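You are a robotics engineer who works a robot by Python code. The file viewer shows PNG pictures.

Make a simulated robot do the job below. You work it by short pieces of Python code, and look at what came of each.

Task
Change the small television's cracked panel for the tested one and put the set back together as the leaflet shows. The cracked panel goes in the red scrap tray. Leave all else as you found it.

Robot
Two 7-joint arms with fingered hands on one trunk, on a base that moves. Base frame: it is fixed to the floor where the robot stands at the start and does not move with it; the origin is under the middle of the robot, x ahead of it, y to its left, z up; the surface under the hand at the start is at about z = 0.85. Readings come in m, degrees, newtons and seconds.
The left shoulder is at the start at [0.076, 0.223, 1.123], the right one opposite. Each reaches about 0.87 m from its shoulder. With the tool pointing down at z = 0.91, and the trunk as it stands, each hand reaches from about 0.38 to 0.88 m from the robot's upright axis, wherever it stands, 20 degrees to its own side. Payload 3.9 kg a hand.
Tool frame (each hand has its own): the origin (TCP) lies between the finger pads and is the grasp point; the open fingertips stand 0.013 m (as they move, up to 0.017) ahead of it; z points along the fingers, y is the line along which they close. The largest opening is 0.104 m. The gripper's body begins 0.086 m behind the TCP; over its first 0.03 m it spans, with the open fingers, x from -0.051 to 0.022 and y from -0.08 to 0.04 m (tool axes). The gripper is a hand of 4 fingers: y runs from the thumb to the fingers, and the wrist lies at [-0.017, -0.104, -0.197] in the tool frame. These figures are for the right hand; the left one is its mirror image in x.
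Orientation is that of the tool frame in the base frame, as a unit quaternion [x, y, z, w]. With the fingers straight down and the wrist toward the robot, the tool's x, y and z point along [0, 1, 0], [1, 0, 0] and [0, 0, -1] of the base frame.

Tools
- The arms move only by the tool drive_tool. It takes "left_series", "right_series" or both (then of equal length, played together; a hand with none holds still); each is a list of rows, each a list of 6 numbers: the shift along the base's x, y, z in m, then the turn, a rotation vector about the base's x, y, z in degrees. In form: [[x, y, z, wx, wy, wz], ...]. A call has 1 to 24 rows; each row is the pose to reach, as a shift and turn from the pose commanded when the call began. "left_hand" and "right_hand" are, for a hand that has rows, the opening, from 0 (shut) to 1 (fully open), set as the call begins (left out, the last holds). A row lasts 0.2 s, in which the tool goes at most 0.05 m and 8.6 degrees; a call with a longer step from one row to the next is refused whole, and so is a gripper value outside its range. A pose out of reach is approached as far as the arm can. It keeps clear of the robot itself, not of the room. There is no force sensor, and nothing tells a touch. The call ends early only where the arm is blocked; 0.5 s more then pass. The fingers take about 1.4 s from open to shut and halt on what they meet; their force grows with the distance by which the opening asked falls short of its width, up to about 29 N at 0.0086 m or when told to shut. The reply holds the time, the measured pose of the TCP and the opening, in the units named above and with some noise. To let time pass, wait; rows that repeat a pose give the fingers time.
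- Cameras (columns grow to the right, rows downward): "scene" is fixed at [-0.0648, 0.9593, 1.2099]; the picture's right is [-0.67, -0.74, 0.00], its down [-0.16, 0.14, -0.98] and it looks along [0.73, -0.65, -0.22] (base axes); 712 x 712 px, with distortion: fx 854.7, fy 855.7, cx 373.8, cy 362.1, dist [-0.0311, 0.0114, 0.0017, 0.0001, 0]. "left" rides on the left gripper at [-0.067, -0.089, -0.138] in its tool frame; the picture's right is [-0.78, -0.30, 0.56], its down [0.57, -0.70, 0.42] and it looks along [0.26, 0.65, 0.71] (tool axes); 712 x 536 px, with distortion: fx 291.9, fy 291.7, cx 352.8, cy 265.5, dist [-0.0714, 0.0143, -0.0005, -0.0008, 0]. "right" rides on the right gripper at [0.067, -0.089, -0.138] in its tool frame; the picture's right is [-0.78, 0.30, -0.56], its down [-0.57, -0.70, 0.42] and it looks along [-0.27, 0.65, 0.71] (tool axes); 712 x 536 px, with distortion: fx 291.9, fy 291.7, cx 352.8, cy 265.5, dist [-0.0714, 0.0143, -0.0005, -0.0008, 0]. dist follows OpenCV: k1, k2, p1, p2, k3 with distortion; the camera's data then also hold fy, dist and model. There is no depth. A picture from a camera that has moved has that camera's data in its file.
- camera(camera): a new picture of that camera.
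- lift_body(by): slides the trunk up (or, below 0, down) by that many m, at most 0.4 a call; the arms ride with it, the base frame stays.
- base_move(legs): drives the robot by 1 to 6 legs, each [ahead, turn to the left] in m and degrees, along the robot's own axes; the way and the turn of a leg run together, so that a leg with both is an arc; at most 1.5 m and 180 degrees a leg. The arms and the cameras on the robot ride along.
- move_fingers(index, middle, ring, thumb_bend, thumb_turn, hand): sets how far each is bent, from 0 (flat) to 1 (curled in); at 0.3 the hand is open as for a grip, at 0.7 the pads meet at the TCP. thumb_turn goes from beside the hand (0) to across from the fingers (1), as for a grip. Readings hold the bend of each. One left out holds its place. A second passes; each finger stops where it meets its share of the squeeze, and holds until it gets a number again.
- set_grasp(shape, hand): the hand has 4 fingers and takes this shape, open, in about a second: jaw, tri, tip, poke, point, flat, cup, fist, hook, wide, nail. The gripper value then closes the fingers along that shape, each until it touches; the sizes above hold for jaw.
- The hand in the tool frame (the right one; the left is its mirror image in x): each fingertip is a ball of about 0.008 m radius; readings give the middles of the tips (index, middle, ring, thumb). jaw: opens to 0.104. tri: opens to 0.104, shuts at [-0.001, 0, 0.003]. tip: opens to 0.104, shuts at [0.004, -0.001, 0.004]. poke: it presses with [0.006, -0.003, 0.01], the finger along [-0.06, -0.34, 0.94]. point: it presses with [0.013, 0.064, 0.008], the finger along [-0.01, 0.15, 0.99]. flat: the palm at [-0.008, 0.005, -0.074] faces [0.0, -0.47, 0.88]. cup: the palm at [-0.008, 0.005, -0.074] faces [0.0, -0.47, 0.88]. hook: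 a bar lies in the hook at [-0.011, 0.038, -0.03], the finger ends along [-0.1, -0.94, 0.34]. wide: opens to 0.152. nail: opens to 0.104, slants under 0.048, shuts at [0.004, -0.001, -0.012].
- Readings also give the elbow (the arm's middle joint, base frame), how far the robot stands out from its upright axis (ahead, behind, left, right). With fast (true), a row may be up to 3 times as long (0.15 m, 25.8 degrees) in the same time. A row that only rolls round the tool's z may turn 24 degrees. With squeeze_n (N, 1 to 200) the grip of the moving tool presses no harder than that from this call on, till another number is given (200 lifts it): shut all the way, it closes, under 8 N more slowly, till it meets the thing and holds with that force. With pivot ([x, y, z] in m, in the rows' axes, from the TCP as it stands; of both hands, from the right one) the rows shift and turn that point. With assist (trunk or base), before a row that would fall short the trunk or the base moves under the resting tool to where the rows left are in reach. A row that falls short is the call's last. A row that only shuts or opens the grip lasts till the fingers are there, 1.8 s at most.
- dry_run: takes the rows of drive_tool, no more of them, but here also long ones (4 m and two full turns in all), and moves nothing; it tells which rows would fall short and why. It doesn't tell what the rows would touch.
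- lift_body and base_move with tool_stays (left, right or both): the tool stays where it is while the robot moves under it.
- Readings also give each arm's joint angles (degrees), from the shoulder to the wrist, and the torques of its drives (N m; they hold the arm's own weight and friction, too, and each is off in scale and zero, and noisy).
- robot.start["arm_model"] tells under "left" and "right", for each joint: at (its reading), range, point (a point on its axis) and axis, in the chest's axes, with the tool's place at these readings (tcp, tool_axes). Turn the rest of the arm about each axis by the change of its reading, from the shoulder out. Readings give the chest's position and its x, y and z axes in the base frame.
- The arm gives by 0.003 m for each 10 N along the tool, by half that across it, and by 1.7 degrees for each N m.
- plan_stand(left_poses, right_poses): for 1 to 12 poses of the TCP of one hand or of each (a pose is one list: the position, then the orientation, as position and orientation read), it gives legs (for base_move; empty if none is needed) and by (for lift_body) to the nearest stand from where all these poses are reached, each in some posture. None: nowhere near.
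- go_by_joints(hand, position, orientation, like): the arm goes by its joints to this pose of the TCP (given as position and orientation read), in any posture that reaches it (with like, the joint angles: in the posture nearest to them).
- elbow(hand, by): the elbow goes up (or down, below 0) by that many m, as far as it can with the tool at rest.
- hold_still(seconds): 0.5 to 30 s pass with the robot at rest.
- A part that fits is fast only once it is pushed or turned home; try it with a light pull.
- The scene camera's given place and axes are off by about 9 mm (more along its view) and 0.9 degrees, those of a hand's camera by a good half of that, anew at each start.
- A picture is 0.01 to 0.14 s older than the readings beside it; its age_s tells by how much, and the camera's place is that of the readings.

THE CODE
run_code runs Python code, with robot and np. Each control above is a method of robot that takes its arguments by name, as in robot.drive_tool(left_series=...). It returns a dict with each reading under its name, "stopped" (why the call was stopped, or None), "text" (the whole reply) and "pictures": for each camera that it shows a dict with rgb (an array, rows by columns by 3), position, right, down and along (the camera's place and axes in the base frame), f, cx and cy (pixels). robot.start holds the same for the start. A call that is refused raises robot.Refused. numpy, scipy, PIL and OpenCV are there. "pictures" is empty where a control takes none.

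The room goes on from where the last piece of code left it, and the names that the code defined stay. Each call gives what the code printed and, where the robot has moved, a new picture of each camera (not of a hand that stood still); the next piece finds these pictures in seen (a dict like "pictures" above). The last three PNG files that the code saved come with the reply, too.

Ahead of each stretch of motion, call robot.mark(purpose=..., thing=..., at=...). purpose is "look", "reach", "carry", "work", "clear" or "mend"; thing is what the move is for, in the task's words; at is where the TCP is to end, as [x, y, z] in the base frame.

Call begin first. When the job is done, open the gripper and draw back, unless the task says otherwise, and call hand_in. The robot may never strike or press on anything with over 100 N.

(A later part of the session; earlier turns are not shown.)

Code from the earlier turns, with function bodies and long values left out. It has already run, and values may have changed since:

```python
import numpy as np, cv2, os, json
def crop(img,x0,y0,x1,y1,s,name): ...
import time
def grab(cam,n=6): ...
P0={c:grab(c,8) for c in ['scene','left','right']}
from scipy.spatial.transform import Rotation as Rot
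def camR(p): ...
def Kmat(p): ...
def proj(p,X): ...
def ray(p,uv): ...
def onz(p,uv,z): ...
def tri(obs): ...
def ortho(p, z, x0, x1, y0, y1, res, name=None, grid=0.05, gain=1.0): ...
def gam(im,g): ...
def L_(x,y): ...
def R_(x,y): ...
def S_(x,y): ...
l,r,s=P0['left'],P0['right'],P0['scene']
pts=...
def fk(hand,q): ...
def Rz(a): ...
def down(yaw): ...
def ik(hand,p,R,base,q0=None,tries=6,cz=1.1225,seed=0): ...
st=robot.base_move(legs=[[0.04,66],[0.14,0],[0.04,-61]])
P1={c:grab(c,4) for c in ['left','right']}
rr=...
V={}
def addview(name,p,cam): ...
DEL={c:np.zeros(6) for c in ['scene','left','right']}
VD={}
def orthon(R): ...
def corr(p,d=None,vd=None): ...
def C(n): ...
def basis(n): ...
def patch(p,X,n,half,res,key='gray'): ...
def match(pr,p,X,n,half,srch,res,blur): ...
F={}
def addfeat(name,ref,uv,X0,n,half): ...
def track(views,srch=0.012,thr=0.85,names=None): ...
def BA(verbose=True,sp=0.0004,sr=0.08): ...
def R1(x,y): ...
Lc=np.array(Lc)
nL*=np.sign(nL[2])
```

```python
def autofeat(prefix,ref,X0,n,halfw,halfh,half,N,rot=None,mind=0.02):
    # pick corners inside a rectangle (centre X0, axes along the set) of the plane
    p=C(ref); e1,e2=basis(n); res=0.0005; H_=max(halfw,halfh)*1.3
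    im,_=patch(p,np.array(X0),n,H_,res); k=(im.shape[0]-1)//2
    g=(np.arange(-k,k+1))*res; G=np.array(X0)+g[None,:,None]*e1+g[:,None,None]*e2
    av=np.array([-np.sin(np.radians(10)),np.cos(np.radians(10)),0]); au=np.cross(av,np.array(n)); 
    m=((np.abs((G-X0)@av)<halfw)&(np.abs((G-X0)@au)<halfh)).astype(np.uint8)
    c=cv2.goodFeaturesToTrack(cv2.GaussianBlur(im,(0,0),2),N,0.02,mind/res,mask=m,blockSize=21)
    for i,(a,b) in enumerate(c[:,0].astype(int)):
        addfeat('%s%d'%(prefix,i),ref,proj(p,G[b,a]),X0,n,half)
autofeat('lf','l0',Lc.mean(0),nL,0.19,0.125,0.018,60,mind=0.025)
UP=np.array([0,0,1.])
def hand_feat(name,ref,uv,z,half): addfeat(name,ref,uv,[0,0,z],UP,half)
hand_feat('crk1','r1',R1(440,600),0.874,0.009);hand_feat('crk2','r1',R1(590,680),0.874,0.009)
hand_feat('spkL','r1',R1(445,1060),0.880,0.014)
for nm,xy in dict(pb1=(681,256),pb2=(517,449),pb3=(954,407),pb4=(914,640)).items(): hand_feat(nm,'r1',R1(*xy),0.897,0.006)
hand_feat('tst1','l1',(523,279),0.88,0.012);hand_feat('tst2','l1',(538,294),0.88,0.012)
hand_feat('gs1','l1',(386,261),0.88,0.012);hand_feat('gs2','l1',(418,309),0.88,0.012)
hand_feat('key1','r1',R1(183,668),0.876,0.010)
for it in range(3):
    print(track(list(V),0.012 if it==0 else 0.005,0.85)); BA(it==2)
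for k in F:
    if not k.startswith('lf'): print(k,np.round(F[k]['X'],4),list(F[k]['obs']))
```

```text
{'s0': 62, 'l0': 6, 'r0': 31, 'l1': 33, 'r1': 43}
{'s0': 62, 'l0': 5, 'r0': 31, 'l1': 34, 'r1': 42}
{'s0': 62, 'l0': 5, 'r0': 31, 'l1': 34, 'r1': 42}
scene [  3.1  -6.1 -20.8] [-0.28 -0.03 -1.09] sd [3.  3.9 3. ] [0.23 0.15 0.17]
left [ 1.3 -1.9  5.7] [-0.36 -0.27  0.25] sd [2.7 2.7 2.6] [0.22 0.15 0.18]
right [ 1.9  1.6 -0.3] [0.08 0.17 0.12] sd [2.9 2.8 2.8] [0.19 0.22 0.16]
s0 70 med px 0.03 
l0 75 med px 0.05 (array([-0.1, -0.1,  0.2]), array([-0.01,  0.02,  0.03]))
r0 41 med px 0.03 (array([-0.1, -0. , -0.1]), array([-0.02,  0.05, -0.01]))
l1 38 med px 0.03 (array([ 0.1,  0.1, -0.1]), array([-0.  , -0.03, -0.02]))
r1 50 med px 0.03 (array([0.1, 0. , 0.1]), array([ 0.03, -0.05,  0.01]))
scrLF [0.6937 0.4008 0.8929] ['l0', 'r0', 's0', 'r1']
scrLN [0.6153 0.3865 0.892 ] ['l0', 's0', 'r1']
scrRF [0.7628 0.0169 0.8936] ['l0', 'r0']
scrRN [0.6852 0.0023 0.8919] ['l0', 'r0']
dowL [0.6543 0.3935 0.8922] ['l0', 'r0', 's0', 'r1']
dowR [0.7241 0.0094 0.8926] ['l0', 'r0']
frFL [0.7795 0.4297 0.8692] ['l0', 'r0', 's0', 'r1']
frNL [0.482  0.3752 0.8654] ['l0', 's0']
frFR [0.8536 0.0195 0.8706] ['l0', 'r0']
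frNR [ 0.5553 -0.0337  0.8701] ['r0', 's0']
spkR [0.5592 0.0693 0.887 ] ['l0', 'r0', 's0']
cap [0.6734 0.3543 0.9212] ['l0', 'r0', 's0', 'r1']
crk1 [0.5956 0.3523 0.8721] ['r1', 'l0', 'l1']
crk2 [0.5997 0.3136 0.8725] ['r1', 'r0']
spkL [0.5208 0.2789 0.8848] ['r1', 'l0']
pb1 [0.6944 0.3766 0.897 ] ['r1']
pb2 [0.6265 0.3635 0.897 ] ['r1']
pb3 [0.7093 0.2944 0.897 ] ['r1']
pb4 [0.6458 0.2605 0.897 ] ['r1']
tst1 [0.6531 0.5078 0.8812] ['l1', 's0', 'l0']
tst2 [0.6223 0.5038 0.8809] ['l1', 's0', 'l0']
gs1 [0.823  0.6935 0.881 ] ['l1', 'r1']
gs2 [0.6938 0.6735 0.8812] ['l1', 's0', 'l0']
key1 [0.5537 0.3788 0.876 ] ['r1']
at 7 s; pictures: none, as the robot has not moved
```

```python
def L1(x,y): return np.array([320+x/9-.5,230+y/9-.5])
l1=C('l1'); s0=C('s0')
Xh,e=tri([(l1,L1(672,846)),(s0,(41/3-.5,420+449/3-.5))]); print('hole',Xh,e)
print('corner',tri([(l1,L1(755,853)),(s0,(101/3-.5,420+447/3-.5))]))
for nm,xy in dict(h1=(672,846),h2=(558,931),h3=(608,736),h4=(497,820)).items(): print(nm,onz(l1,L1(*xy),Xh[2]))
zc=0.874
for nm,xy in dict(butt=(468,655),bl=(388,668),br=(549,640),neck=(345,400),nl=(290,425),nr=(402,395),sh0=(315,362),sh1=(255,255),ml=(325,545),mr=(478,520)).items(): print(nm,onz(l1,L1(*xy),zc))
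print('panel corner',tri([(l1,(574,284)),(C('r1'),R1(103,263)),(s0,(893/3-.5,420+258/3-.5))]))
print('tray corner',tri([(l1,(682,353)),(s0,(1225/3-.5,420+350/3-.5)),(C('l0'),(200+983/3.5-.5,170+678/3.5-.5))]))
BASE=(0.1168,0.1745,4.3)
def Rwork(az,tilt=0):
    # left hand level, fingers pointing along azimuth az, tool x up; tilt>0 dips the fingers
    z=np.array([np.cos(np.radians(az)),np.sin(np.radians(az)),0]); x=np.array([0,0,1.]); t_=np.radians(tilt)
    z2=z*np.cos(t_)-x*np.sin(t_); x2=x*np.cos(t_)+z*np.sin(t_)
    return np.c_[x2,np.cross(z2,x2),z2]
t=time.time()
for nm,p in [('LN',(0.615,0.387,1.03)),('LF',(0.694,0.401,1.03)),('RN',(0.685,0.002,1.03)),('RF',(0.763,0.017,1.03)),('hold',(0.70,0.74,1.01))]:
    out=[]
    for az in range(-150,151,15):
        e,q=ik('left',p,Rwork(az),BASE,q0=[40,50,-30,80,0,0,0],tries=4)
        if e<0.05: out.append(az)
    print(nm,out)
for tl in (0,10,20):
    R=Rot.from_rotvec(np.radians(-tl)*np.array([-0.174,0.985,0])).as_matrix()@down(100)
    e,q=ik('left',(0.78,0.765,0.872),R,BASE,tries=10); print(tl,round(e,2),np.round(q),R[:,2])
print(time.time()-t)
```

```text
hole [0.6978105  0.72823143 0.86903726] [array([-0., -0.]), array([0.1, 0. ])]
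corner (array([0.68846851, 0.7128967 , 0.86778372]), [array([-0.1, -0. ]), array([0.2, 0.1])])
h1 [0.69776668 0.72817388 0.86903726]
h2 [0.69307611 0.75779282 0.86903726]
h3 [0.72727705 0.73290304 0.86903726]
h4 [0.72263708 0.76292828 0.86903726]
butt [0.75915756 0.75514009 0.874     ]
bl [0.76682697 0.77436255 0.874     ]
br [0.75205747 0.73622487 0.874     ]
neck [0.83905572 0.76409257 0.874     ]
nl [0.84159835 0.77981655 0.874     ]
nr [0.83108551 0.74985901 0.874     ]
sh0 [0.85421476 0.76849572 0.874     ]
sh1 [0.8951213  0.77522148 0.874     ]
ml [0.80523905 0.78027973 0.874     ]
mr [0.78887772 0.74237906 0.874     ]
panel corner (array([0.61172812, 0.45817453, 0.88100582]), [array([-0.2, -0.2]), array([-0.2, -0.3]), array([0.5, 0.2])])
tray corner (array([0.48869081, 0.41549351, 0.87108481]), [array([ 1.3, -0.5]), array([-0.4,  0.5]), array([-0.4,  0.3])])
LN [-75, -60, -45, -30, -15, 0, 15, 45, 60, 75, 90, 105, 120]
LF [-75, -60, -45, -30, -15, 0, 15, 30, 45, 60, 75, 90, 105, 120, 135]
RN [-90, -75, -60, -45, -30, -15, 0, 15, 30, 45, 60]
RF [-60, -45, -30, -15, 0, 15, 30, 45]
hold [-15, 0, 15, 30, 45, 60, 75, 90, 105, 120, 135]
0 0.44 [  80.   39. -111.   21.   89.  -75.   98.] [ 0.  0. -1.]
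10 0.0 [ 57.  44. -37.  43.  24. -86. 103.] [ 0.17104302  0.03021471 -0.98480016]
20 0.0 [ 45.  43. -21.  57.  10. -84. 107.] [ 0.33688639  0.05951089 -0.93966271]
10.899726629257202
at 7 s; pictures: none, as the robot has not moved
```

```python
from scipy.spatial.transform import Slerp
ST={'r':st}
def meas(hand,rr=None):
    rr=rr or ST['r']; return np.array(rr[hand+'_position'],float),Rot.from_quat(rr[hand+'_orientation']).as_matrix()
CMD={h:meas(h) for h in ('left','right')}
def rel(hand,poses):
    p0,R0=CMD[hand]
    return [[float(a) for a in np.r_[np.array(p)-p0,np.degrees(Rot.from_matrix(R@R0.T).as_rotvec())]] for p,R in poses]
def dry(hand,poses,**k):
    try: return robot.dry_run(**{hand+'_series':rel(hand,poses)},**k)['text']
    except robot.Refused as e: return 'REFUSED '+str(e)
def ang(Ra,Rb): return np.degrees(Rot.from_matrix(Ra@Rb.T).magnitude())
A=10.3
def uvw(a=None):
    a=np.radians(A if a is None else a); return np.array([np.cos(a),np.sin(a),0]),np.array([-np.sin(a),np.cos(a),0])
U,Vv=uvw()
def Rpick(a=9.5,tl=15):
    u,v=uvw(a); return Rot.from_rotvec(np.radians(-tl)*v).as_matrix()@down(90+a)
Rp=Rpick()
pre=np.array([0.775,0.755,1.0]); g=np.array([0.80,0.76,0.882])
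def mid(Ra,Rb,t,sign=None):
    rv=Rot.from_matrix(Rb@Ra.T).as_rotvec()
    if sign is not None and rv@sign<0: n=np.linalg.norm(rv); rv=rv/n*(n-2*np.pi)
    return Rot.from_rotvec(rv*t).as_matrix()@Ra
print(dry('left',[(pre,Rp),(g,Rp)]))
Rw=Rwork(20,15); ax=np.array([1,0,-1.])
for sg in (1,-1):
  seq=[(pre,Rp),(g,Rp),(g+[0,0,0.15],Rp),(np.array([0.70,0.62,1.10]),mid(Rp,Rw,0.5,sg*ax)),(np.array([0.615,0.39,1.08]),Rw),(np.array([0.615,0.39,1.03]),Rw)]
  print(sg,dry('left',seq))
  print(dry('left',seq+[(np.array([0.615,0.39,1.03]),Rwork(a,15)) for a in range(35,140,15)]))
  print(dry('left',seq+[(np.array([0.615,0.39,1.03]),Rwork(a,15)) for a in range(5,-120,-15)]))
```

```text
every row is in reach
left fingertips at the last pose, as now bent (base frame): [[0.802, 0.821, 0.881], [0.78, 0.818, 0.875], [0.757, 0.814, 0.872], [0.81, 0.701, 0.88]]
1 every row is in reach
left fingertips at the last pose, as now bent (base frame): [[0.635, 0.335, 1.017], [0.642, 0.336, 1.039], [0.644, 0.337, 1.063], [0.595, 0.447, 1.029]]
left hand would fall short: row 9, 10, 11, 12, 13 (row 9: joint 1, 2 at its end (1 is at the shoulder); short by 0.001 m and 8.0 degrees; the last pose is in reach with the trunk moved by 0.15 m; with assist the robot looks for a place from which the rows are in reach)
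left fingertips at the last pose, as now bent (base frame): [[0.663, 0.424, 1.017], [0.66, 0.43, 1.039], [0.659, 0.432, 1.063], [0.565, 0.357, 1.029]]
left hand would fall short: row 12, 13, 14, 15 (row 12: joint 1, 2 at its end (1 is at the shoulder); short by 0.001 m and 4.0 degrees; no clear posture reaches the last pose from here; it does with the base 0.1 m ahead and 0.0 to the left and the trunk moved by 0.15; it does with the tool turned by [-3.0, -7.0, 29.0] degrees about the base axes; with assist the robot looks for a place from which the rows are in reach)
left fingertips at the last pose, as now bent (base frame): [[0.561, 0.416, 1.017], [0.558, 0.41, 1.039], [0.557, 0.408, 1.063], [0.669, 0.364, 1.029]]
-1 left hand would fall short: row 4, 5, 6 (row 4: joint 6, 7 at its end (1 is at the shoulder); short by 0.035 m and 19.0 degrees; another posture of the arm reaches the last pose; with assist the robot looks for a place from which the rows are in reach)
left fingertips at the last pose, as now bent (base frame): [[0.635, 0.335, 1.017], [0.642, 0.336, 1.039], [0.644, 0.337, 1.063], [0.595, 0.447, 1.029]]
left hand would fall short: row 4, 5, 6, 7, 11, 12, 13 (row 4: joint 6, 7 at its end (1 is at the shoulder); short by 0.035 m and 19.0 degrees; the last pose is in reach with the trunk moved by 0.15 m; with assist the robot looks for a place from which the rows are in reach)
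left fingertips at the last pose, as now bent (base frame): [[0.663, 0.424, 1.017], [0.66, 0.43, 1.039], [0.659, 0.432, 1.063], [0.565, 0.357, 1.029]]
left hand would fall short: row 4, 5, 6, 7, 8, 9, 10, 11, 12, 13, 14, 15 (row 4: joint 6, 7 at its end (1 is at the shoulder); short by 0.035 m and 19.0 degrees; no clear posture reaches the last pose from here; it does with the base 0.1 m ahead and 0.0 to the left and the trunk moved by 0.15; it does with the tool turned by [-3.0, -7.0, 29.0] degrees about the base axes; with assist the robot looks for a place from which the rows are in reach)
left fingertips at the last pose, as now bent (base frame): [[0.561, 0.416, 1.017], [0.558, 0.41, 1.039], [0.557, 0.408, 1.063], [0.669, 0.364, 1.029]]
at 7 s; pictures: scene
```

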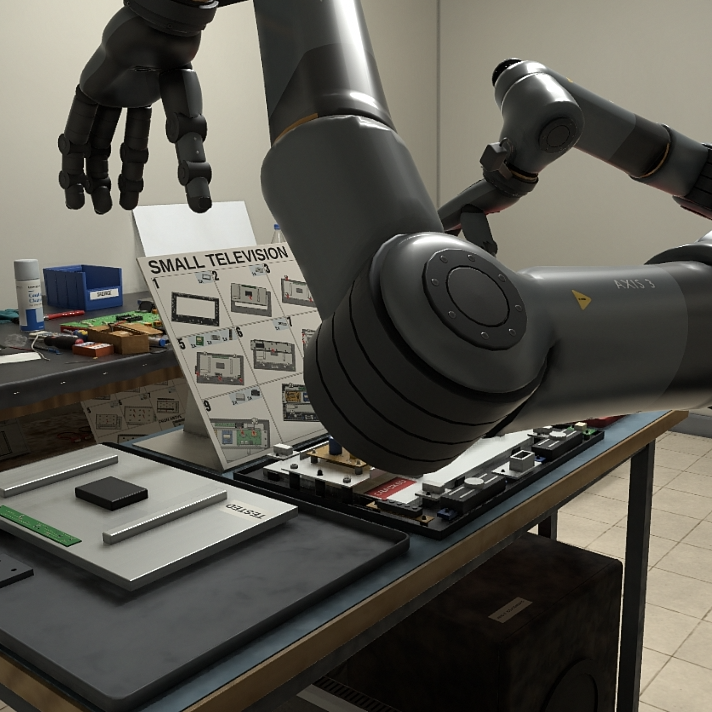

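```python
def densify(p0,R0,wps,v=0.04,w=7.0,ease=True,n=None,rnd=0.0):
    """wps: list of (p,R[,v[,w]]); returns row poses; one eased pass through all way points"""
    Ps=[np.array(p0,float)];Rs=[R0];T=[0.]
    for wp in wps:
        p,R=np.array(wp[0],float),wp[1]; vv=wp[2] if len(wp)>2 else v; ww=wp[3] if len(wp)>3 else w
        d=max(np.linalg.norm(p-Ps[-1])/vv,ang(R,Rs[-1])/ww,1e-6); Ps.append(p);Rs.append(R);T.append(T[-1]+d)
    T=np.array(T); Ps=np.array(Ps); sl=Slerp(T,Rot.from_matrix(np.array(Rs)))
    N=n or max(1,int(np.ceil(T[-1]+(1.2 if ease and T[-1]>2.5 else 0)-1e-6)))
    wts=np.ones(N)
    if ease and N>=4: wts[0]=0.55; wts[-1]=0.4; wts[-2]=0.85
    ts=np.minimum(np.cumsum(wts)/wts.sum()*T[-1],T[-1]); out=[]
    for t_ in ts:
        h=min(rnd,t_,T[-1]-t_); tt=np.linspace(t_-h,t_+h,7) if h>0 else [t_]
        out.append((np.array([np.interp(tt,T,Ps[:,i]).mean() for i in range(3)]),sl([t_]).as_matrix()[0]))
    return out
LOG=[]
def report(hands=('left','right')):
    rr=ST['r']
    for h in hands:
        p,R=meas(h); pc,Rc=CMD[h]
        print(h,'p',p,'err mm',np.round((p-pc)*1e3,1),'deg',np.round(np.degrees(Rot.from_matrix(R@Rc.T).as_rotvec()),2),'w',rr[h+'_width'],'q',rr[h+'_joint angles'],'tq',rr[h+'_joint torques'])
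    print('t',rr['time_s'],'stopped',rr['stopped'],'chest',rr['chest position'])
def play(left=None,right=None,lh=None,rh=None,quiet=False,**k):
    ser={h:s_ for h,s_ in(('left',left),('right',right)) if s_}
    N=max(len(s_) for s_ in ser.values())
    for h in ser: ser[h]=list(ser[h])+[ser[h][-1]]*(N-len(ser[h]))
    nch=int(np.ceil(N/24)); edges=np.linspace(0,N,nch+1).round().astype(int)
    for i,j in zip(edges[:-1],edges[1:]):
        a={h+'_series':rel(h,s_[i:j]) for h,s_ in ser.items()}
        if i==0:
            if lh is not None: a['left_hand']=float(lh)
            if rh is not None: a['right_hand']=float(rh)
        rr=robot.drive_tool(**a,**k); ST['r']=rr; LOG.append(rr['text'])
        if rr['stopped']:
            print('STOPPED',rr['stopped'])
            for h in ser: CMD[h]=meas(h)
            break
        for h in ser: CMD[h]=(np.array(ser[h][j-1][0],float),ser[h][j-1][1])
    if not quiet: report(list(ser))
    return rr
def rows(h,wps,**k): return densify(*CMD[h],wps,**k)
def snap(name,cam,n=3):
    p=addview(name,grab(cam,n),cam)
    if cam!='scene': p['tcp']=meas(cam)
    p['poses']={h:meas(h) for h in CMD}
    return p
Lr=rows('left',[(np.array([0.772,0.752,0.99]),Rp)])
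Rr=rows('right',[(np.array([0.60,-0.28,1.06]),down(30))],n=len(Lr))
print(len(Lr),robot.dry_run(left_series=rel('left',Lr),right_series=rel('right',Rr))['text'])
robot.mark(purpose="reach",thing="screwdriver",at=[0.80,0.76,0.882])
rr=play(Lr,Rr,lh=0.55)
print(rr['text'])
snap('l2','left');snap('r2','right');snap('s2','scene')
```

```text
15 right hand would fall short: row 10, 11, 12, 13, 14, 15 (row 10: joint 7 at its end (1 is at the shoulder); short by 0.03 m and 2.0 degrees; another posture of the arm reaches the last pose; with assist the robot looks for a place from which the rows are in reach)
left fingertips at the last pose, as now bent (base frame): [[0.774, 0.813, 0.989], [0.752, 0.81, 0.983], [0.729, 0.806, 0.98], [0.782, 0.693, 0.988]]
right fingertips at the last pose, as now bent (base frame): [[0.644, -0.24, 1.058], [0.657, -0.26, 1.057], [0.669, -0.28, 1.061], [0.547, -0.31, 1.06]]
left p [0.7002 0.7196 1.0545] err mm [-71.8 -32.4  64.5] deg [  2.96   4.28 -29.17] w 0.0566 q [44.3, 78.9, -27.2, 96.5, 48.0, -93.9, 87.7] tq [13.63, 10.33, 8.96, 1.14, -1.33, 0.35, 0.03]
right p [ 0.6057 -0.1006  1.0703] err mm [  5.7 179.4  10.3] deg [-0.16 -0.04 -9.64] w 0.1039 q [5.1, 86.0, 22.7, 112.2, -88.3, 80.3, -172.2] tq [9.21, 11.71, 8.32, -1.89, 0.46, -0.64, 0.0]
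t 10.4 stopped None chest [0.116, 0.1745, 1.1198]
time_s: 10.4
left_position: [0.7002, 0.7196, 1.0545]
left_orientation: [0.173, 0.98, 0.006, 0.094]
left_width: 0.0566
left_shape: jaw
left_bend: [0.48, 0.48, 0.48, 0.48, 1.0]
left_fingertips: [[-0.0098, 0.0356, 0.0044], [0.0108, 0.0364, 0.0043], [0.033, 0.0366, -0.0001], [0.0, -0.0371, 0.0035]]
left_joint angles: [44.3, 78.9, -27.2, 96.5, 48.0, -93.9, 87.7]
left_joint torques: [13.63, 10.33, 8.96, 1.14, -1.33, 0.35, 0.03]
left_elbow: [0.2879, 0.6724, 1.1157]
right_position: [0.6057, -0.1006, 1.0703]
right_orientation: [0.571, 0.821, -0.001, 0.001]
right_width: 0.1039
right_shape: jaw
right_bend: [0.3, 0.3, 0.3, 0.3, 0.98]
right_fingertips: [[0.0116, 0.0595, 0.0034], [-0.0107, 0.0593, 0.0044], [-0.0344, 0.0604, 0.0004], [0.0001, -0.0603, 0.0017]]
right_joint angles: [5.1, 86.0, 22.7, 112.2, -88.3, 80.3, -172.2]
right_joint torques: [9.21, 11.71, 8.32, -1.89, 0.46, -0.64, 0.0]
right_elbow: [0.2638, -0.3288, 1.1136]
right hand out of reach, approached as far as the arm can: row 10 (row 10: joint 7 at its end (1 is at the shoulder); short by 0.03 m and 2.0 degrees)
left joints allow a turn about the tool's z of: [140.0, -90.0]
right joints allow a turn about the tool's z of: [140.0, 0.0]
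trunk travel left (down, up): [-0.575, 0.365]
robot x, y, heading: [0.1182, 0.1757, 4.3]
stands out: [0.661, 0.235, 0.578, 0.576]
chest position: [0.116, 0.1745, 1.1198]
chest axes: [[0.9972, 0.0745, -0.0001], [-0.0745, 0.9972, -0.0007], [0.0001, 0.0007, 1.0]]
at 10 s; pictures: scene, right, left
```

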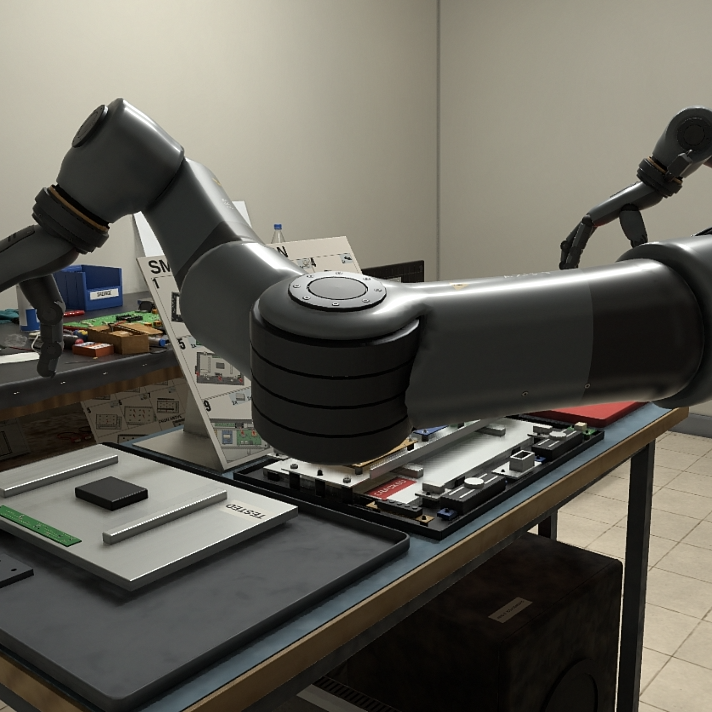

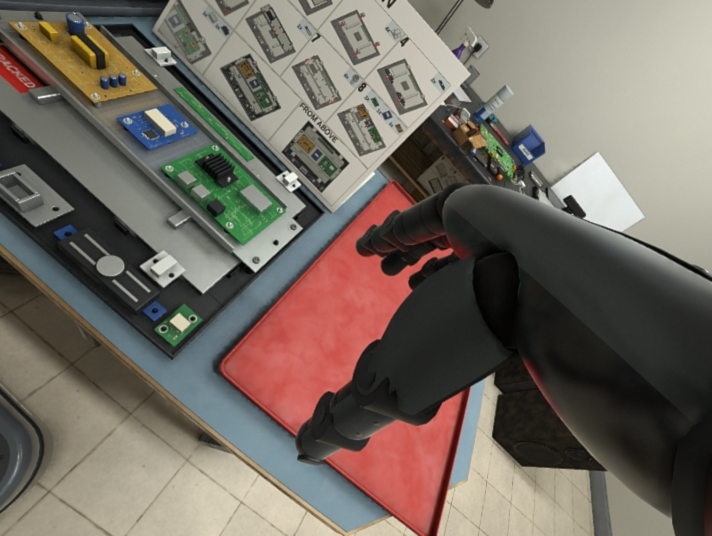

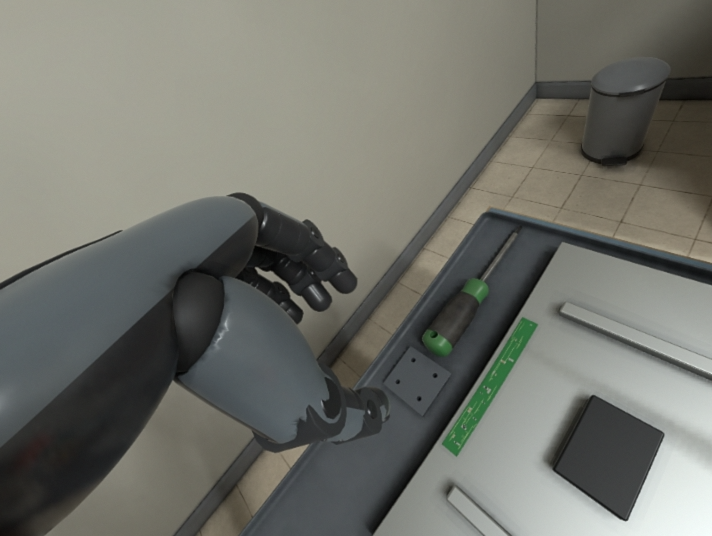

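```python
CMD['left']=Lr[9]; CMD['right']=meas('right'); report()
import re
def play(left=None,right=None,lh=None,rh=None,quiet=False,check=True,**k):
    ser={h:s_ for h,s_ in(('left',left),('right',right)) if s_}
    N=max(len(s_) for s_ in ser.values())
    for h in ser: ser[h]=list(ser[h])+[ser[h][-1]]*(N-len(ser[h]))
    if check:
        idx=np.unique(np.linspace(0,N-1,min(N,24)).round().astype(int))
        tx=robot.dry_run(**{h+'_series':rel(h,[s_[i] for i in idx]) for h,s_ in ser.items()})['text']
        if 'fall short' in tx: raise RuntimeError(tx)
    nch=int(np.ceil(N/24)); edges=np.linspace(0,N,nch+1).round().astype(int)
    for i,j in zip(edges[:-1],edges[1:]):
        a={h+'_series':rel(h,s_[i:j]) for h,s_ in ser.items()}
        if i==0:
            if lh is not None: a['left_hand']=float(lh)
            if rh is not None: a['right_hand']=float(rh)
        rr=robot.drive_tool(**a,**k); ST['r']=rr; LOG.append(rr['text'])
        if rr['stopped'] or 'out of reach' in rr['text']:
            print(rr['text'])
            for h in ser: CMD[h]=meas(h)
            raise RuntimeError('ended early')
        for h in ser: CMD[h]=(np.array(ser[h][j-1][0],float),ser[h][j-1][1])
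    if not quiet: report(list(ser))
    return rr
crop(gam(V['l2']['rgb'],1.4),370,200,570,460,5,'a.png')
for nm,xy in dict(h1=(672,846),h2=(558,931),h3=(608,736),h4=(497,820)).items(): hand_feat(nm,'l1',L1(*xy),0.869,0.006)
autofeat('gs_','l2',np.array([0.758,0.683,0.881]),UP,0.006,0.07,0.008,8,mind=0.012)
autofeat('mb','r2',np.array([0.715,0.085,0.901]),UP,0.06,0.04,0.006,14,mind=0.012)
for it in range(3):
    print(track(['l2','r2','l1','r1','r0','l0','s0'],0.012 if it==0 else 0.005,0.85)); BA(it==2)
for k in F:
    if not k.startswith('lf'): print(k,np.round(F[k]['X'],4),list(F[k]['obs']))
```

```text
left p [0.7002 0.7196 1.0545] err mm [ 0.4  1.  -1.2] deg [-0.18  0.25 -0.02] w 0.0566 q [44.3, 78.9, -27.2, 96.5, 48.0, -93.9, 87.7] tq [13.63, 10.33, 8.96, 1.14, -1.33, 0.35, 0.03]
right p [ 0.6057 -0.1006  1.0703] err mm [0. 0. 0.] deg [0. 0. 0.] w 0.1039 q [5.1, 86.0, 22.7, 112.2, -88.3, 80.3, -172.2] tq [9.21, 11.71, 8.32, -1.89, 0.46, -0.64, 0.0]
t 10.4 stopped None chest [0.116, 0.1745, 1.1198]
{'l2': 6, 'r2': 37, 'l1': 39, 'r1': 47, 'r0': 41, 'l0': 11, 's0': 64}
{'l2': 6, 'r2': 37, 'l1': 38, 'r1': 44, 'r0': 39, 'l0': 15, 's0': 69}
{'l2': 6, 'r2': 37, 'l1': 38, 'r1': 44, 'r0': 39, 'l0': 15, 's0': 70}
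scene [  1.   -7.  -19.9] [-0.24 -0.1  -1.02] sd [1.8 3.6 1.4] [0.18 0.11 0.13]
left [ 0.7 -5.9  7.2] [-0.31 -0.39  0.19] sd [1.5 1.6 2.2] [0.16 0.12 0.14]
right [5.  0.7 2.5] [0.21 0.15 0.14] sd [1.8 1.6 2.3] [0.14 0.16 0.12]
s0 78 med px 0.04 
l0 85 med px 0.07 (array([-0., -0.,  0.]), array([-0.01, -0.  ,  0.05]))
r0 49 med px 0.06 (array([ 0. ,  0.1, -0.4]), array([-0.06,  0.07, -0.02]))
l1 46 med px 0.04 (array([0.2, 0. , 0.1]), array([ 0.01, -0.02, -0.02]))
r1 53 med px 0.03 (array([ 0.1, -0.1,  0.1]), array([-0.02, -0.01,  0.01]))
l2 10 med px 0.04 (array([-0.1, -0. , -0.1]), array([-0.01,  0.01, -0.02]))
r2 46 med px 0.05 (array([-0. , -0. ,  0.2]), array([ 0.09, -0.06,  0.02]))
scrLF [0.6975 0.3987 0.8916] ['l0', 'r0', 's0', 'r1']
scrLN [0.6188 0.3845 0.8908] ['l0', 's0', 'r1']
scrRF [0.7663 0.0136 0.8927] ['l0', 'r0']
scrRN [ 0.6885 -0.001   0.8912] ['l0', 'r0']
dowL [0.6579 0.3914 0.891 ] ['l0', 'r0', 's0', 'r1']
dowR [0.7274 0.0061 0.8918] ['l0', 'r0']
frFL [0.7835 0.4276 0.8677] ['l0', 'r0', 's0', 'r1']
frNL [0.4851 0.3732 0.8643] ['l0', 's0']
frFR [0.8572 0.0161 0.8695] ['l0', 'r0']
frNR [ 0.5582 -0.037   0.8692] ['r0', 's0']
spkR [0.5623 0.0663 0.8862] ['l0', 'r0', 's0']
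cap [0.6772 0.3521 0.9201] ['l0', 'r0', 's0', 'r1']
crk1 [0.599  0.3501 0.871 ] ['r1', 'l0', 'l1']
crk2 [0.603  0.3112 0.8716] ['r1', 'r0', 'r2']
spkL [0.5239 0.2766 0.884 ] ['r1', 'l0']
pb1 [0.6944 0.3766 0.897 ] ['r1']
pb2 [0.6265 0.3635 0.897 ] ['r1']
pb3 [0.7093 0.2944 0.897 ] ['r1']
pb4 [0.6484 0.2552 0.9012] ['r1', 'r0']
tst1 [0.6569 0.506  0.8798] ['l1', 's0', 'l0']
tst2 [0.6261 0.5021 0.8796] ['l1', 's0', 'l0']
gs1 [0.827  0.6921 0.8795] ['l1', 'r1', 'l2']
gs2 [0.6987 0.6722 0.8793] ['l1', 's0', 'l0', 'l2']
key1 [0.5537 0.3788 0.876 ] ['r1']
h1 [0.7022 0.7272 0.8671] ['l1', 'l2', 's0']
h2 [0.6973 0.7569 0.8672] ['l1', 'l2']
h3 [0.7317 0.7321 0.8671] ['l1', 'l2']
h4 [0.727  0.7619 0.8672] ['l1', 'l2']
gs_0 [0.7907 0.6899 0.8806] ['l2', 'l1']
gs_1 [0.7549 0.6844 0.881 ] ['l2', 'l1', 'l0']
gs_2 [0.7016 0.6732 0.8805] ['l2']
gs_3 [0.7275 0.676  0.881 ] ['l2']
gs_4 [0.7143 0.6735 0.881 ] ['l2', 'l1', 's0']
gs_5 [0.7706 0.6885 0.8807] ['l2', 'l1']
gs_6 [0.8085 0.689  0.881 ] ['l2']
mb0 [0.757 0.043 0.901] ['r2']
mb1 [0.7205 0.1085 0.901 ] ['r2']
mb2 [0.7271 0.0466 0.9124] ['r2', 'r0', 'l0', 's0']
mb3 [0.6735 0.0916 0.9109] ['r2', 'r0', 'l0', 's0']
mb4 [0.67   0.1122 0.9107] ['r2', 'r1', 'r0', 'l0', 's0']
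mb5 [0.7203 0.0757 0.9129] ['r2', 'r0', 'l0', 's0']
mb6 [0.7428 0.051  0.9128] ['r2', 'r0', 'l0', 's0']
mb7 [0.6886 0.1133 0.8931] ['r2', 'l0']
mb8 [0.7357 0.1398 0.9015] ['r2']
mb9 [0.7375 0.0778 0.9123] ['r2', 'r0', 'l0', 's0']
mb10 [0.687 0.092 0.901] ['r2']
mb11 [0.7355 0.115  0.901 ] ['r2']
mb12 [0.6869 0.0676 0.9088] ['r2', 'r0', 'l0']
mb13 [0.7309 0.1196 0.9101] ['r2', 'r1', 'l0']
at 10 s; pictures: a.png
```

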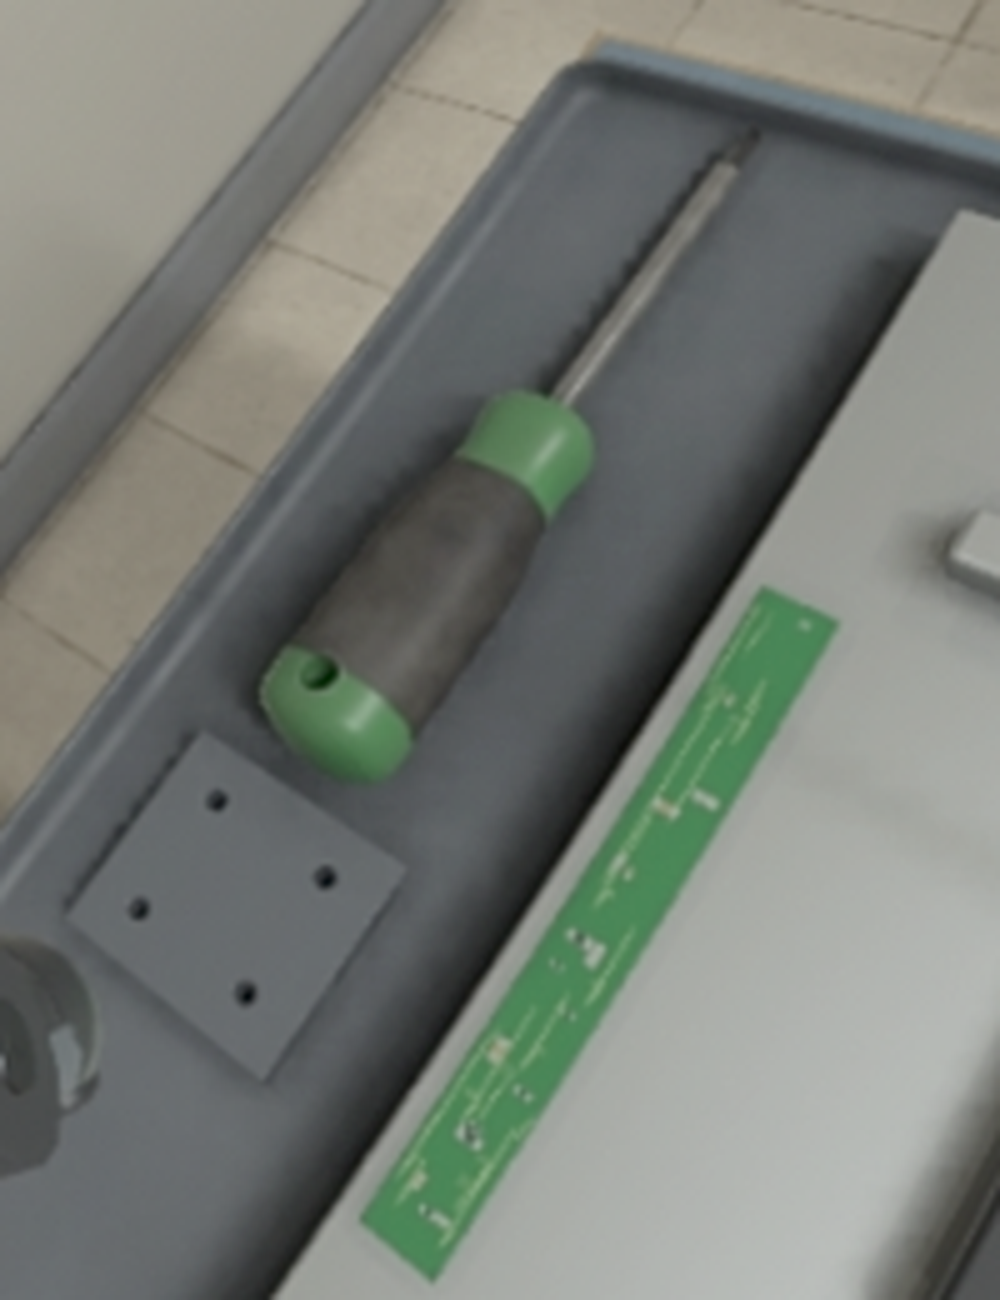

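```python
def L2(x,y): return np.array([370+x/5-.5,200+y/5-.5])
print('hanghole',tri([(C('l1'),L1(422,633)),(C('l2'),L2(318,672))]))
for z in (0.876,0.880):
  for nm,xy in dict(butt=(335,712),neck=(528,440),sh0=(562,400),sh1=(732,168),tip=(755,130)).items(): print(z,nm,onz(C('l2'),L2(*xy),z))
Lr=rows('left',[(np.array([0.788,0.760,0.955]),Rp)])
rr=play(Lr)
snap('l3','left');snap('s3','scene')
crop(gam(V['l3']['rgb'],1.4),300,180,700,536,3.2,'a.png')
```

```text
hanghole (array([0.76109221, 0.75483344, 0.89284889]), [array([-0.2,  0. ]), array([0.2, 0.2])])
0.876 butt [0.75938716 0.75310563 0.876     ]
0.876 neck [0.83913963 0.76494742 0.876     ]
0.876 sh0 [0.85240956 0.76569367 0.876     ]
0.876 sh1 [0.93052591 0.77507809 0.876     ]
0.876 tip [0.94363929 0.77761293 0.876     ]
0.88 butt [0.75880429 0.75148222 0.88      ]
0.88 neck [0.83756177 0.76317628 0.88      ]
0.88 sh0 [0.85066613 0.76391321 0.88      ]
0.88 sh1 [0.9278079  0.77318055 0.88      ]
0.88 tip [0.94075768 0.77568377 0.88      ]
left p [0.7888 0.7594 0.9541] err mm [ 0.8 -0.6 -0.9] deg [-0.11  0.23 -0.02] w 0.0566 q [61.1, 53.7, -44.1, 54.6, 33.2, -90.4, 106.7] tq [18.72, 8.62, 5.6, 2.39, -1.52, 0.2, 0.03]
t 12.2 stopped None chest [0.1163, 0.173, 1.1193]
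at 12 s; pictures: scene, left, a.png
```

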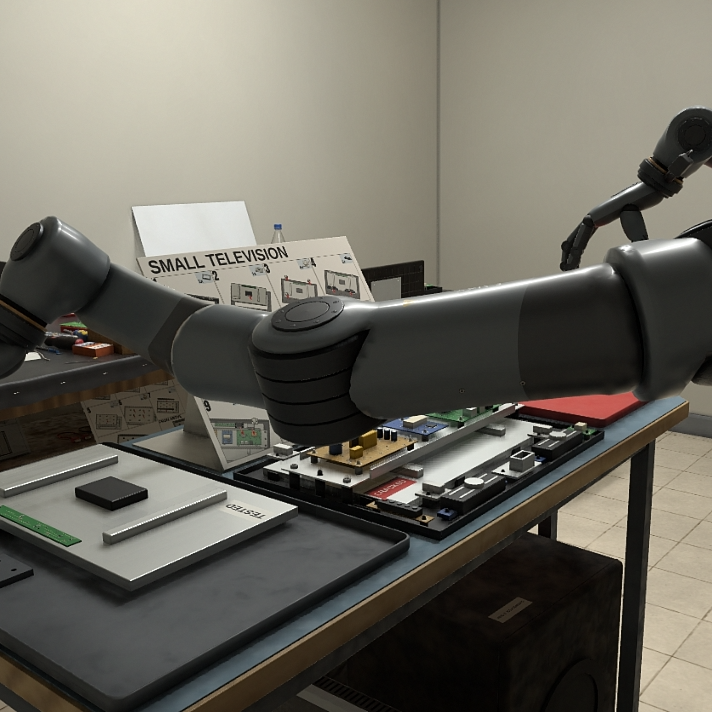

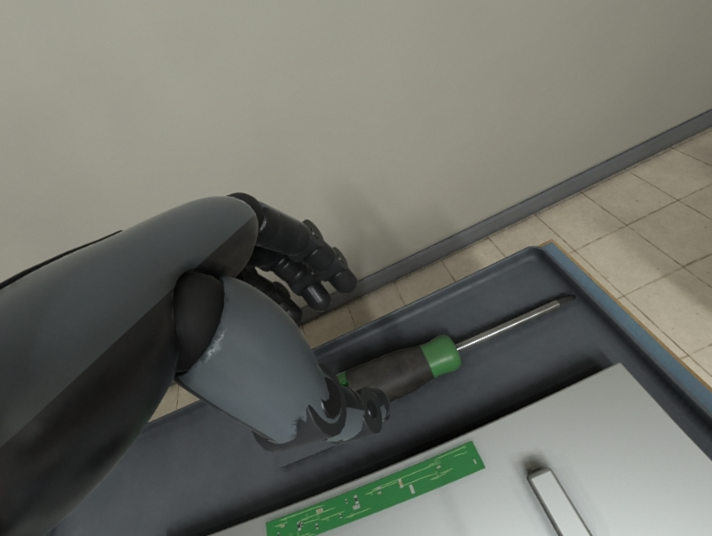

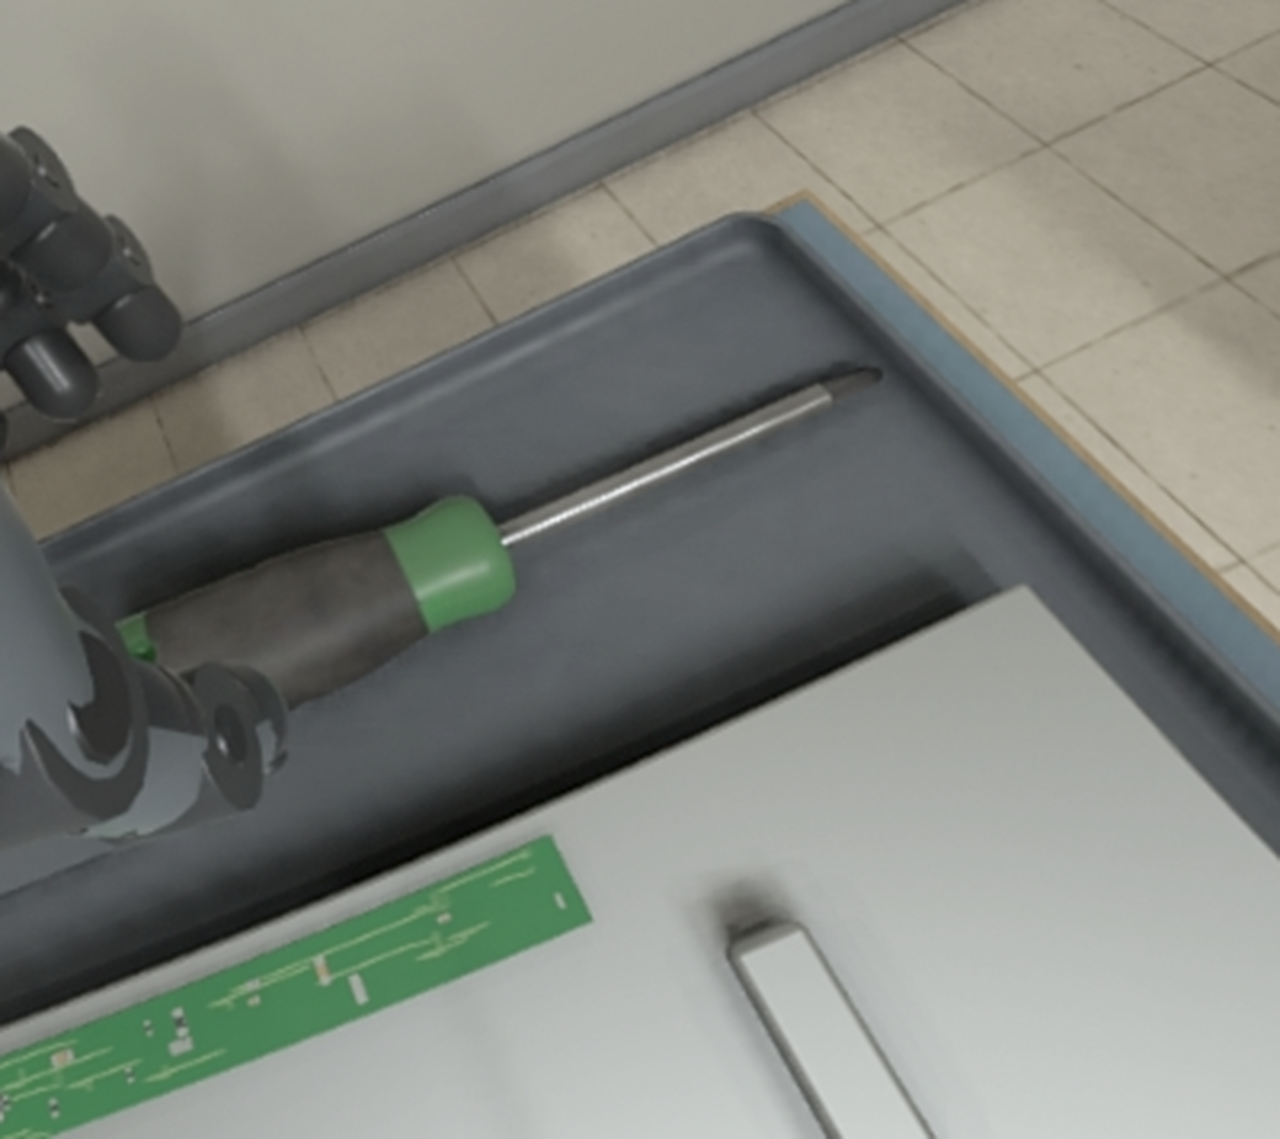

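```python
def L3(x,y): return np.array([300+x/3.2-.5,180+y/3.2-.5])
for it in range(2):
    print(track(['l3'],0.006,0.8)); BA(it==1)
l2,l3,l1=C('l2'),C('l3'),C('l1')
tip,e=tri([(l2,L2(756,129)),(l3,L3(881,374))]); print('tip',tip,e)
sh1,e=tri([(l2,L2(731,170)),(l3,L3(826,392))]); print('sh1',sh1,e)
print('band',tri([(l2,L2(503,484)),(l3,L3(407,580)),(l1,L1(362,442))]))
print('butt',tri([(l2,L2(335,712)),(l1,L1(468,655))]))
print('panelcorner',tri([(l2,L2(961,210)),(l3,L3(1027,586)),(l1,L1(355,20))]))
print('tablecorner',tri([(l2,L2(598,35)),(l3,L3(806,191))]))
print('rimcorner',tri([(l2,L2(575,63)),(l3,L3(745,212))]))
print('hole',tri([(l1,L1(422,633)),(l2,L2(318,672))]))
# axis as crossing of the two view planes
def plane(p,a,b):
    d=ray(p,[a,b]); n=np.cross(d[0],d[1]); n/=np.linalg.norm(n); return n,n@p['position']
n2,c2=plane(l2,L2(335,712),L2(731,170)); n3,c3=plane(l3,L3(407,580),L3(826,392))
for x in (0.76,0.80,0.85,0.93):
    print(x,np.linalg.solve([n2[1:],n3[1:]],[c2-n2[0]*x,c3-n3[0]*x]))
for a,b in [((277,562),(300,705)),((386,530),(428,630)),((455,497),(505,605))]:
    d=ray(l3,[L3(*a),L3(*b)]); print(np.degrees(np.arccos(d[0]@d[1])), np.linalg.norm(l3['position']-np.array([0.80,0.76,0.877]))*np.linalg.norm(d[0]-d[1]))
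print(onz(l3,L3(300,440),0.868),onz(l3,L3(300,905),0.88))
```

```text
{'l3': 6}
{'l3': 6}
scene [  1.2  -7.  -20. ] [-0.22 -0.1  -1.02] sd [1.7 3.5 1.3] [0.17 0.1  0.12]
left [ 0.9 -5.9  7.2] [-0.29 -0.39  0.18] sd [1.4 1.5 2.2] [0.15 0.12 0.14]
right [5.1 1.1 2.6] [0.21 0.18 0.14] sd [1.8 1.5 2.2] [0.14 0.16 0.12]
s0 78 med px 0.04 
l0 85 med px 0.07 (array([-0., -0.,  0.]), array([-0.01, -0.01,  0.06]))
r0 49 med px 0.06 (array([ 0. ,  0.1, -0.3]), array([-0.06,  0.07, -0.02]))
l1 46 med px 0.04 (array([ 0.2, -0. ,  0.1]), array([ 0.  , -0.03, -0.02]))
r1 53 med px 0.03 (array([ 0.1, -0.1,  0.1]), array([-0.02, -0.  ,  0.  ]))
l2 12 med px 0.07 (array([-0.2,  0. , -0.1]), array([ 0.  ,  0.02, -0.03]))
r2 46 med px 0.05 (array([-0. , -0. ,  0.2]), array([ 0.09, -0.06,  0.02]))
l3 6 med px 0.06 (array([ 0., -0., -0.]), array([-0.  , -0.01,  0.  ]))
tip [0.94806816 0.77931336 0.87027905] [array([0.6, 0.2]), array([-0.9, -0.8])]
sh1 [0.93753938 0.78046098 0.86426585] [array([-0.2, -0.1]), array([0.2, 0.2])]
band (array([0.8257691 , 0.760554  , 0.87749697]), [array([0.3, 0.3]), array([0.1, 0.2]), array([-0.3,  0.1])])
butt (array([0.75879142, 0.7513563 , 0.87939953]), [array([0.1, 0.1]), array([-0.1,  0. ])])
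panelcorner (array([0.94307661, 0.72442042, 0.879039  ]), [array([0.6, 0.1]), array([-0.7, -0.4]), array([-0.1,  0. ])])
tablecorner (array([0.97421354, 0.84964128, 0.84682097]), [array([0.2, 0.1]), array([-0.1, -0.3])])
rimcorner (array([0.94184078, 0.83085272, 0.87496413]), [array([-0.1, -0.1]), array([0.1, 0.2])])
hole (array([0.76105655, 0.75476105, 0.89255108]), [array([-0.2,  0. ]), array([0.2, 0.2])])
0.76 [0.74619316 0.8935754 ]
0.8 [0.75468424 0.88483753]
0.85 [0.7652981  0.87391521]
0.93 [0.78228026 0.85643948]
7.900307783510987 0.032956835911598724
5.904805885056819 0.024641038831474674
6.407655393348003 0.026737352425673325
[0.80860084 0.80936118 0.868     ] [0.78578317 0.7005796  0.88      ]
at 12 s; pictures: none, as the robot has not moved
```

```python
Rp=Rpick(8.3,11); gS=np.array([0.7945,0.7555,0.8775])
Lr=rows('left',[(gS+[0,0,0.035],Rp,0.015),(gS,Rp,0.009)])
rr=play(Lr,lh=0.445)
print(rr['left_fingertips'])
snap('l4','left')
crop(gam(V['l4']['rgb'],1.5),250,130,700,450,3,'a.png')
```

```text
left p [0.7954 0.7552 0.878 ] err mm [ 0.9 -0.3  0.5] deg [-0.07 -0.52 -0.01] w 0.0456 q [60.1, 46.6, -47.3, 43.6, 32.2, -83.4, 105.4] tq [18.48, 8.57, 4.55, 2.28, -1.48, 0.16, 0.1]
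t 14.2 stopped None chest [0.1166, 0.173, 1.1193]
[[-0.0099, 0.0313, 0.0052], [0.0117, 0.0309, 0.0041], [0.0325, 0.0312, 0.0004], [0.0004, -0.0318, 0.003]]
at 14 s; pictures: scene, left, a.png
```

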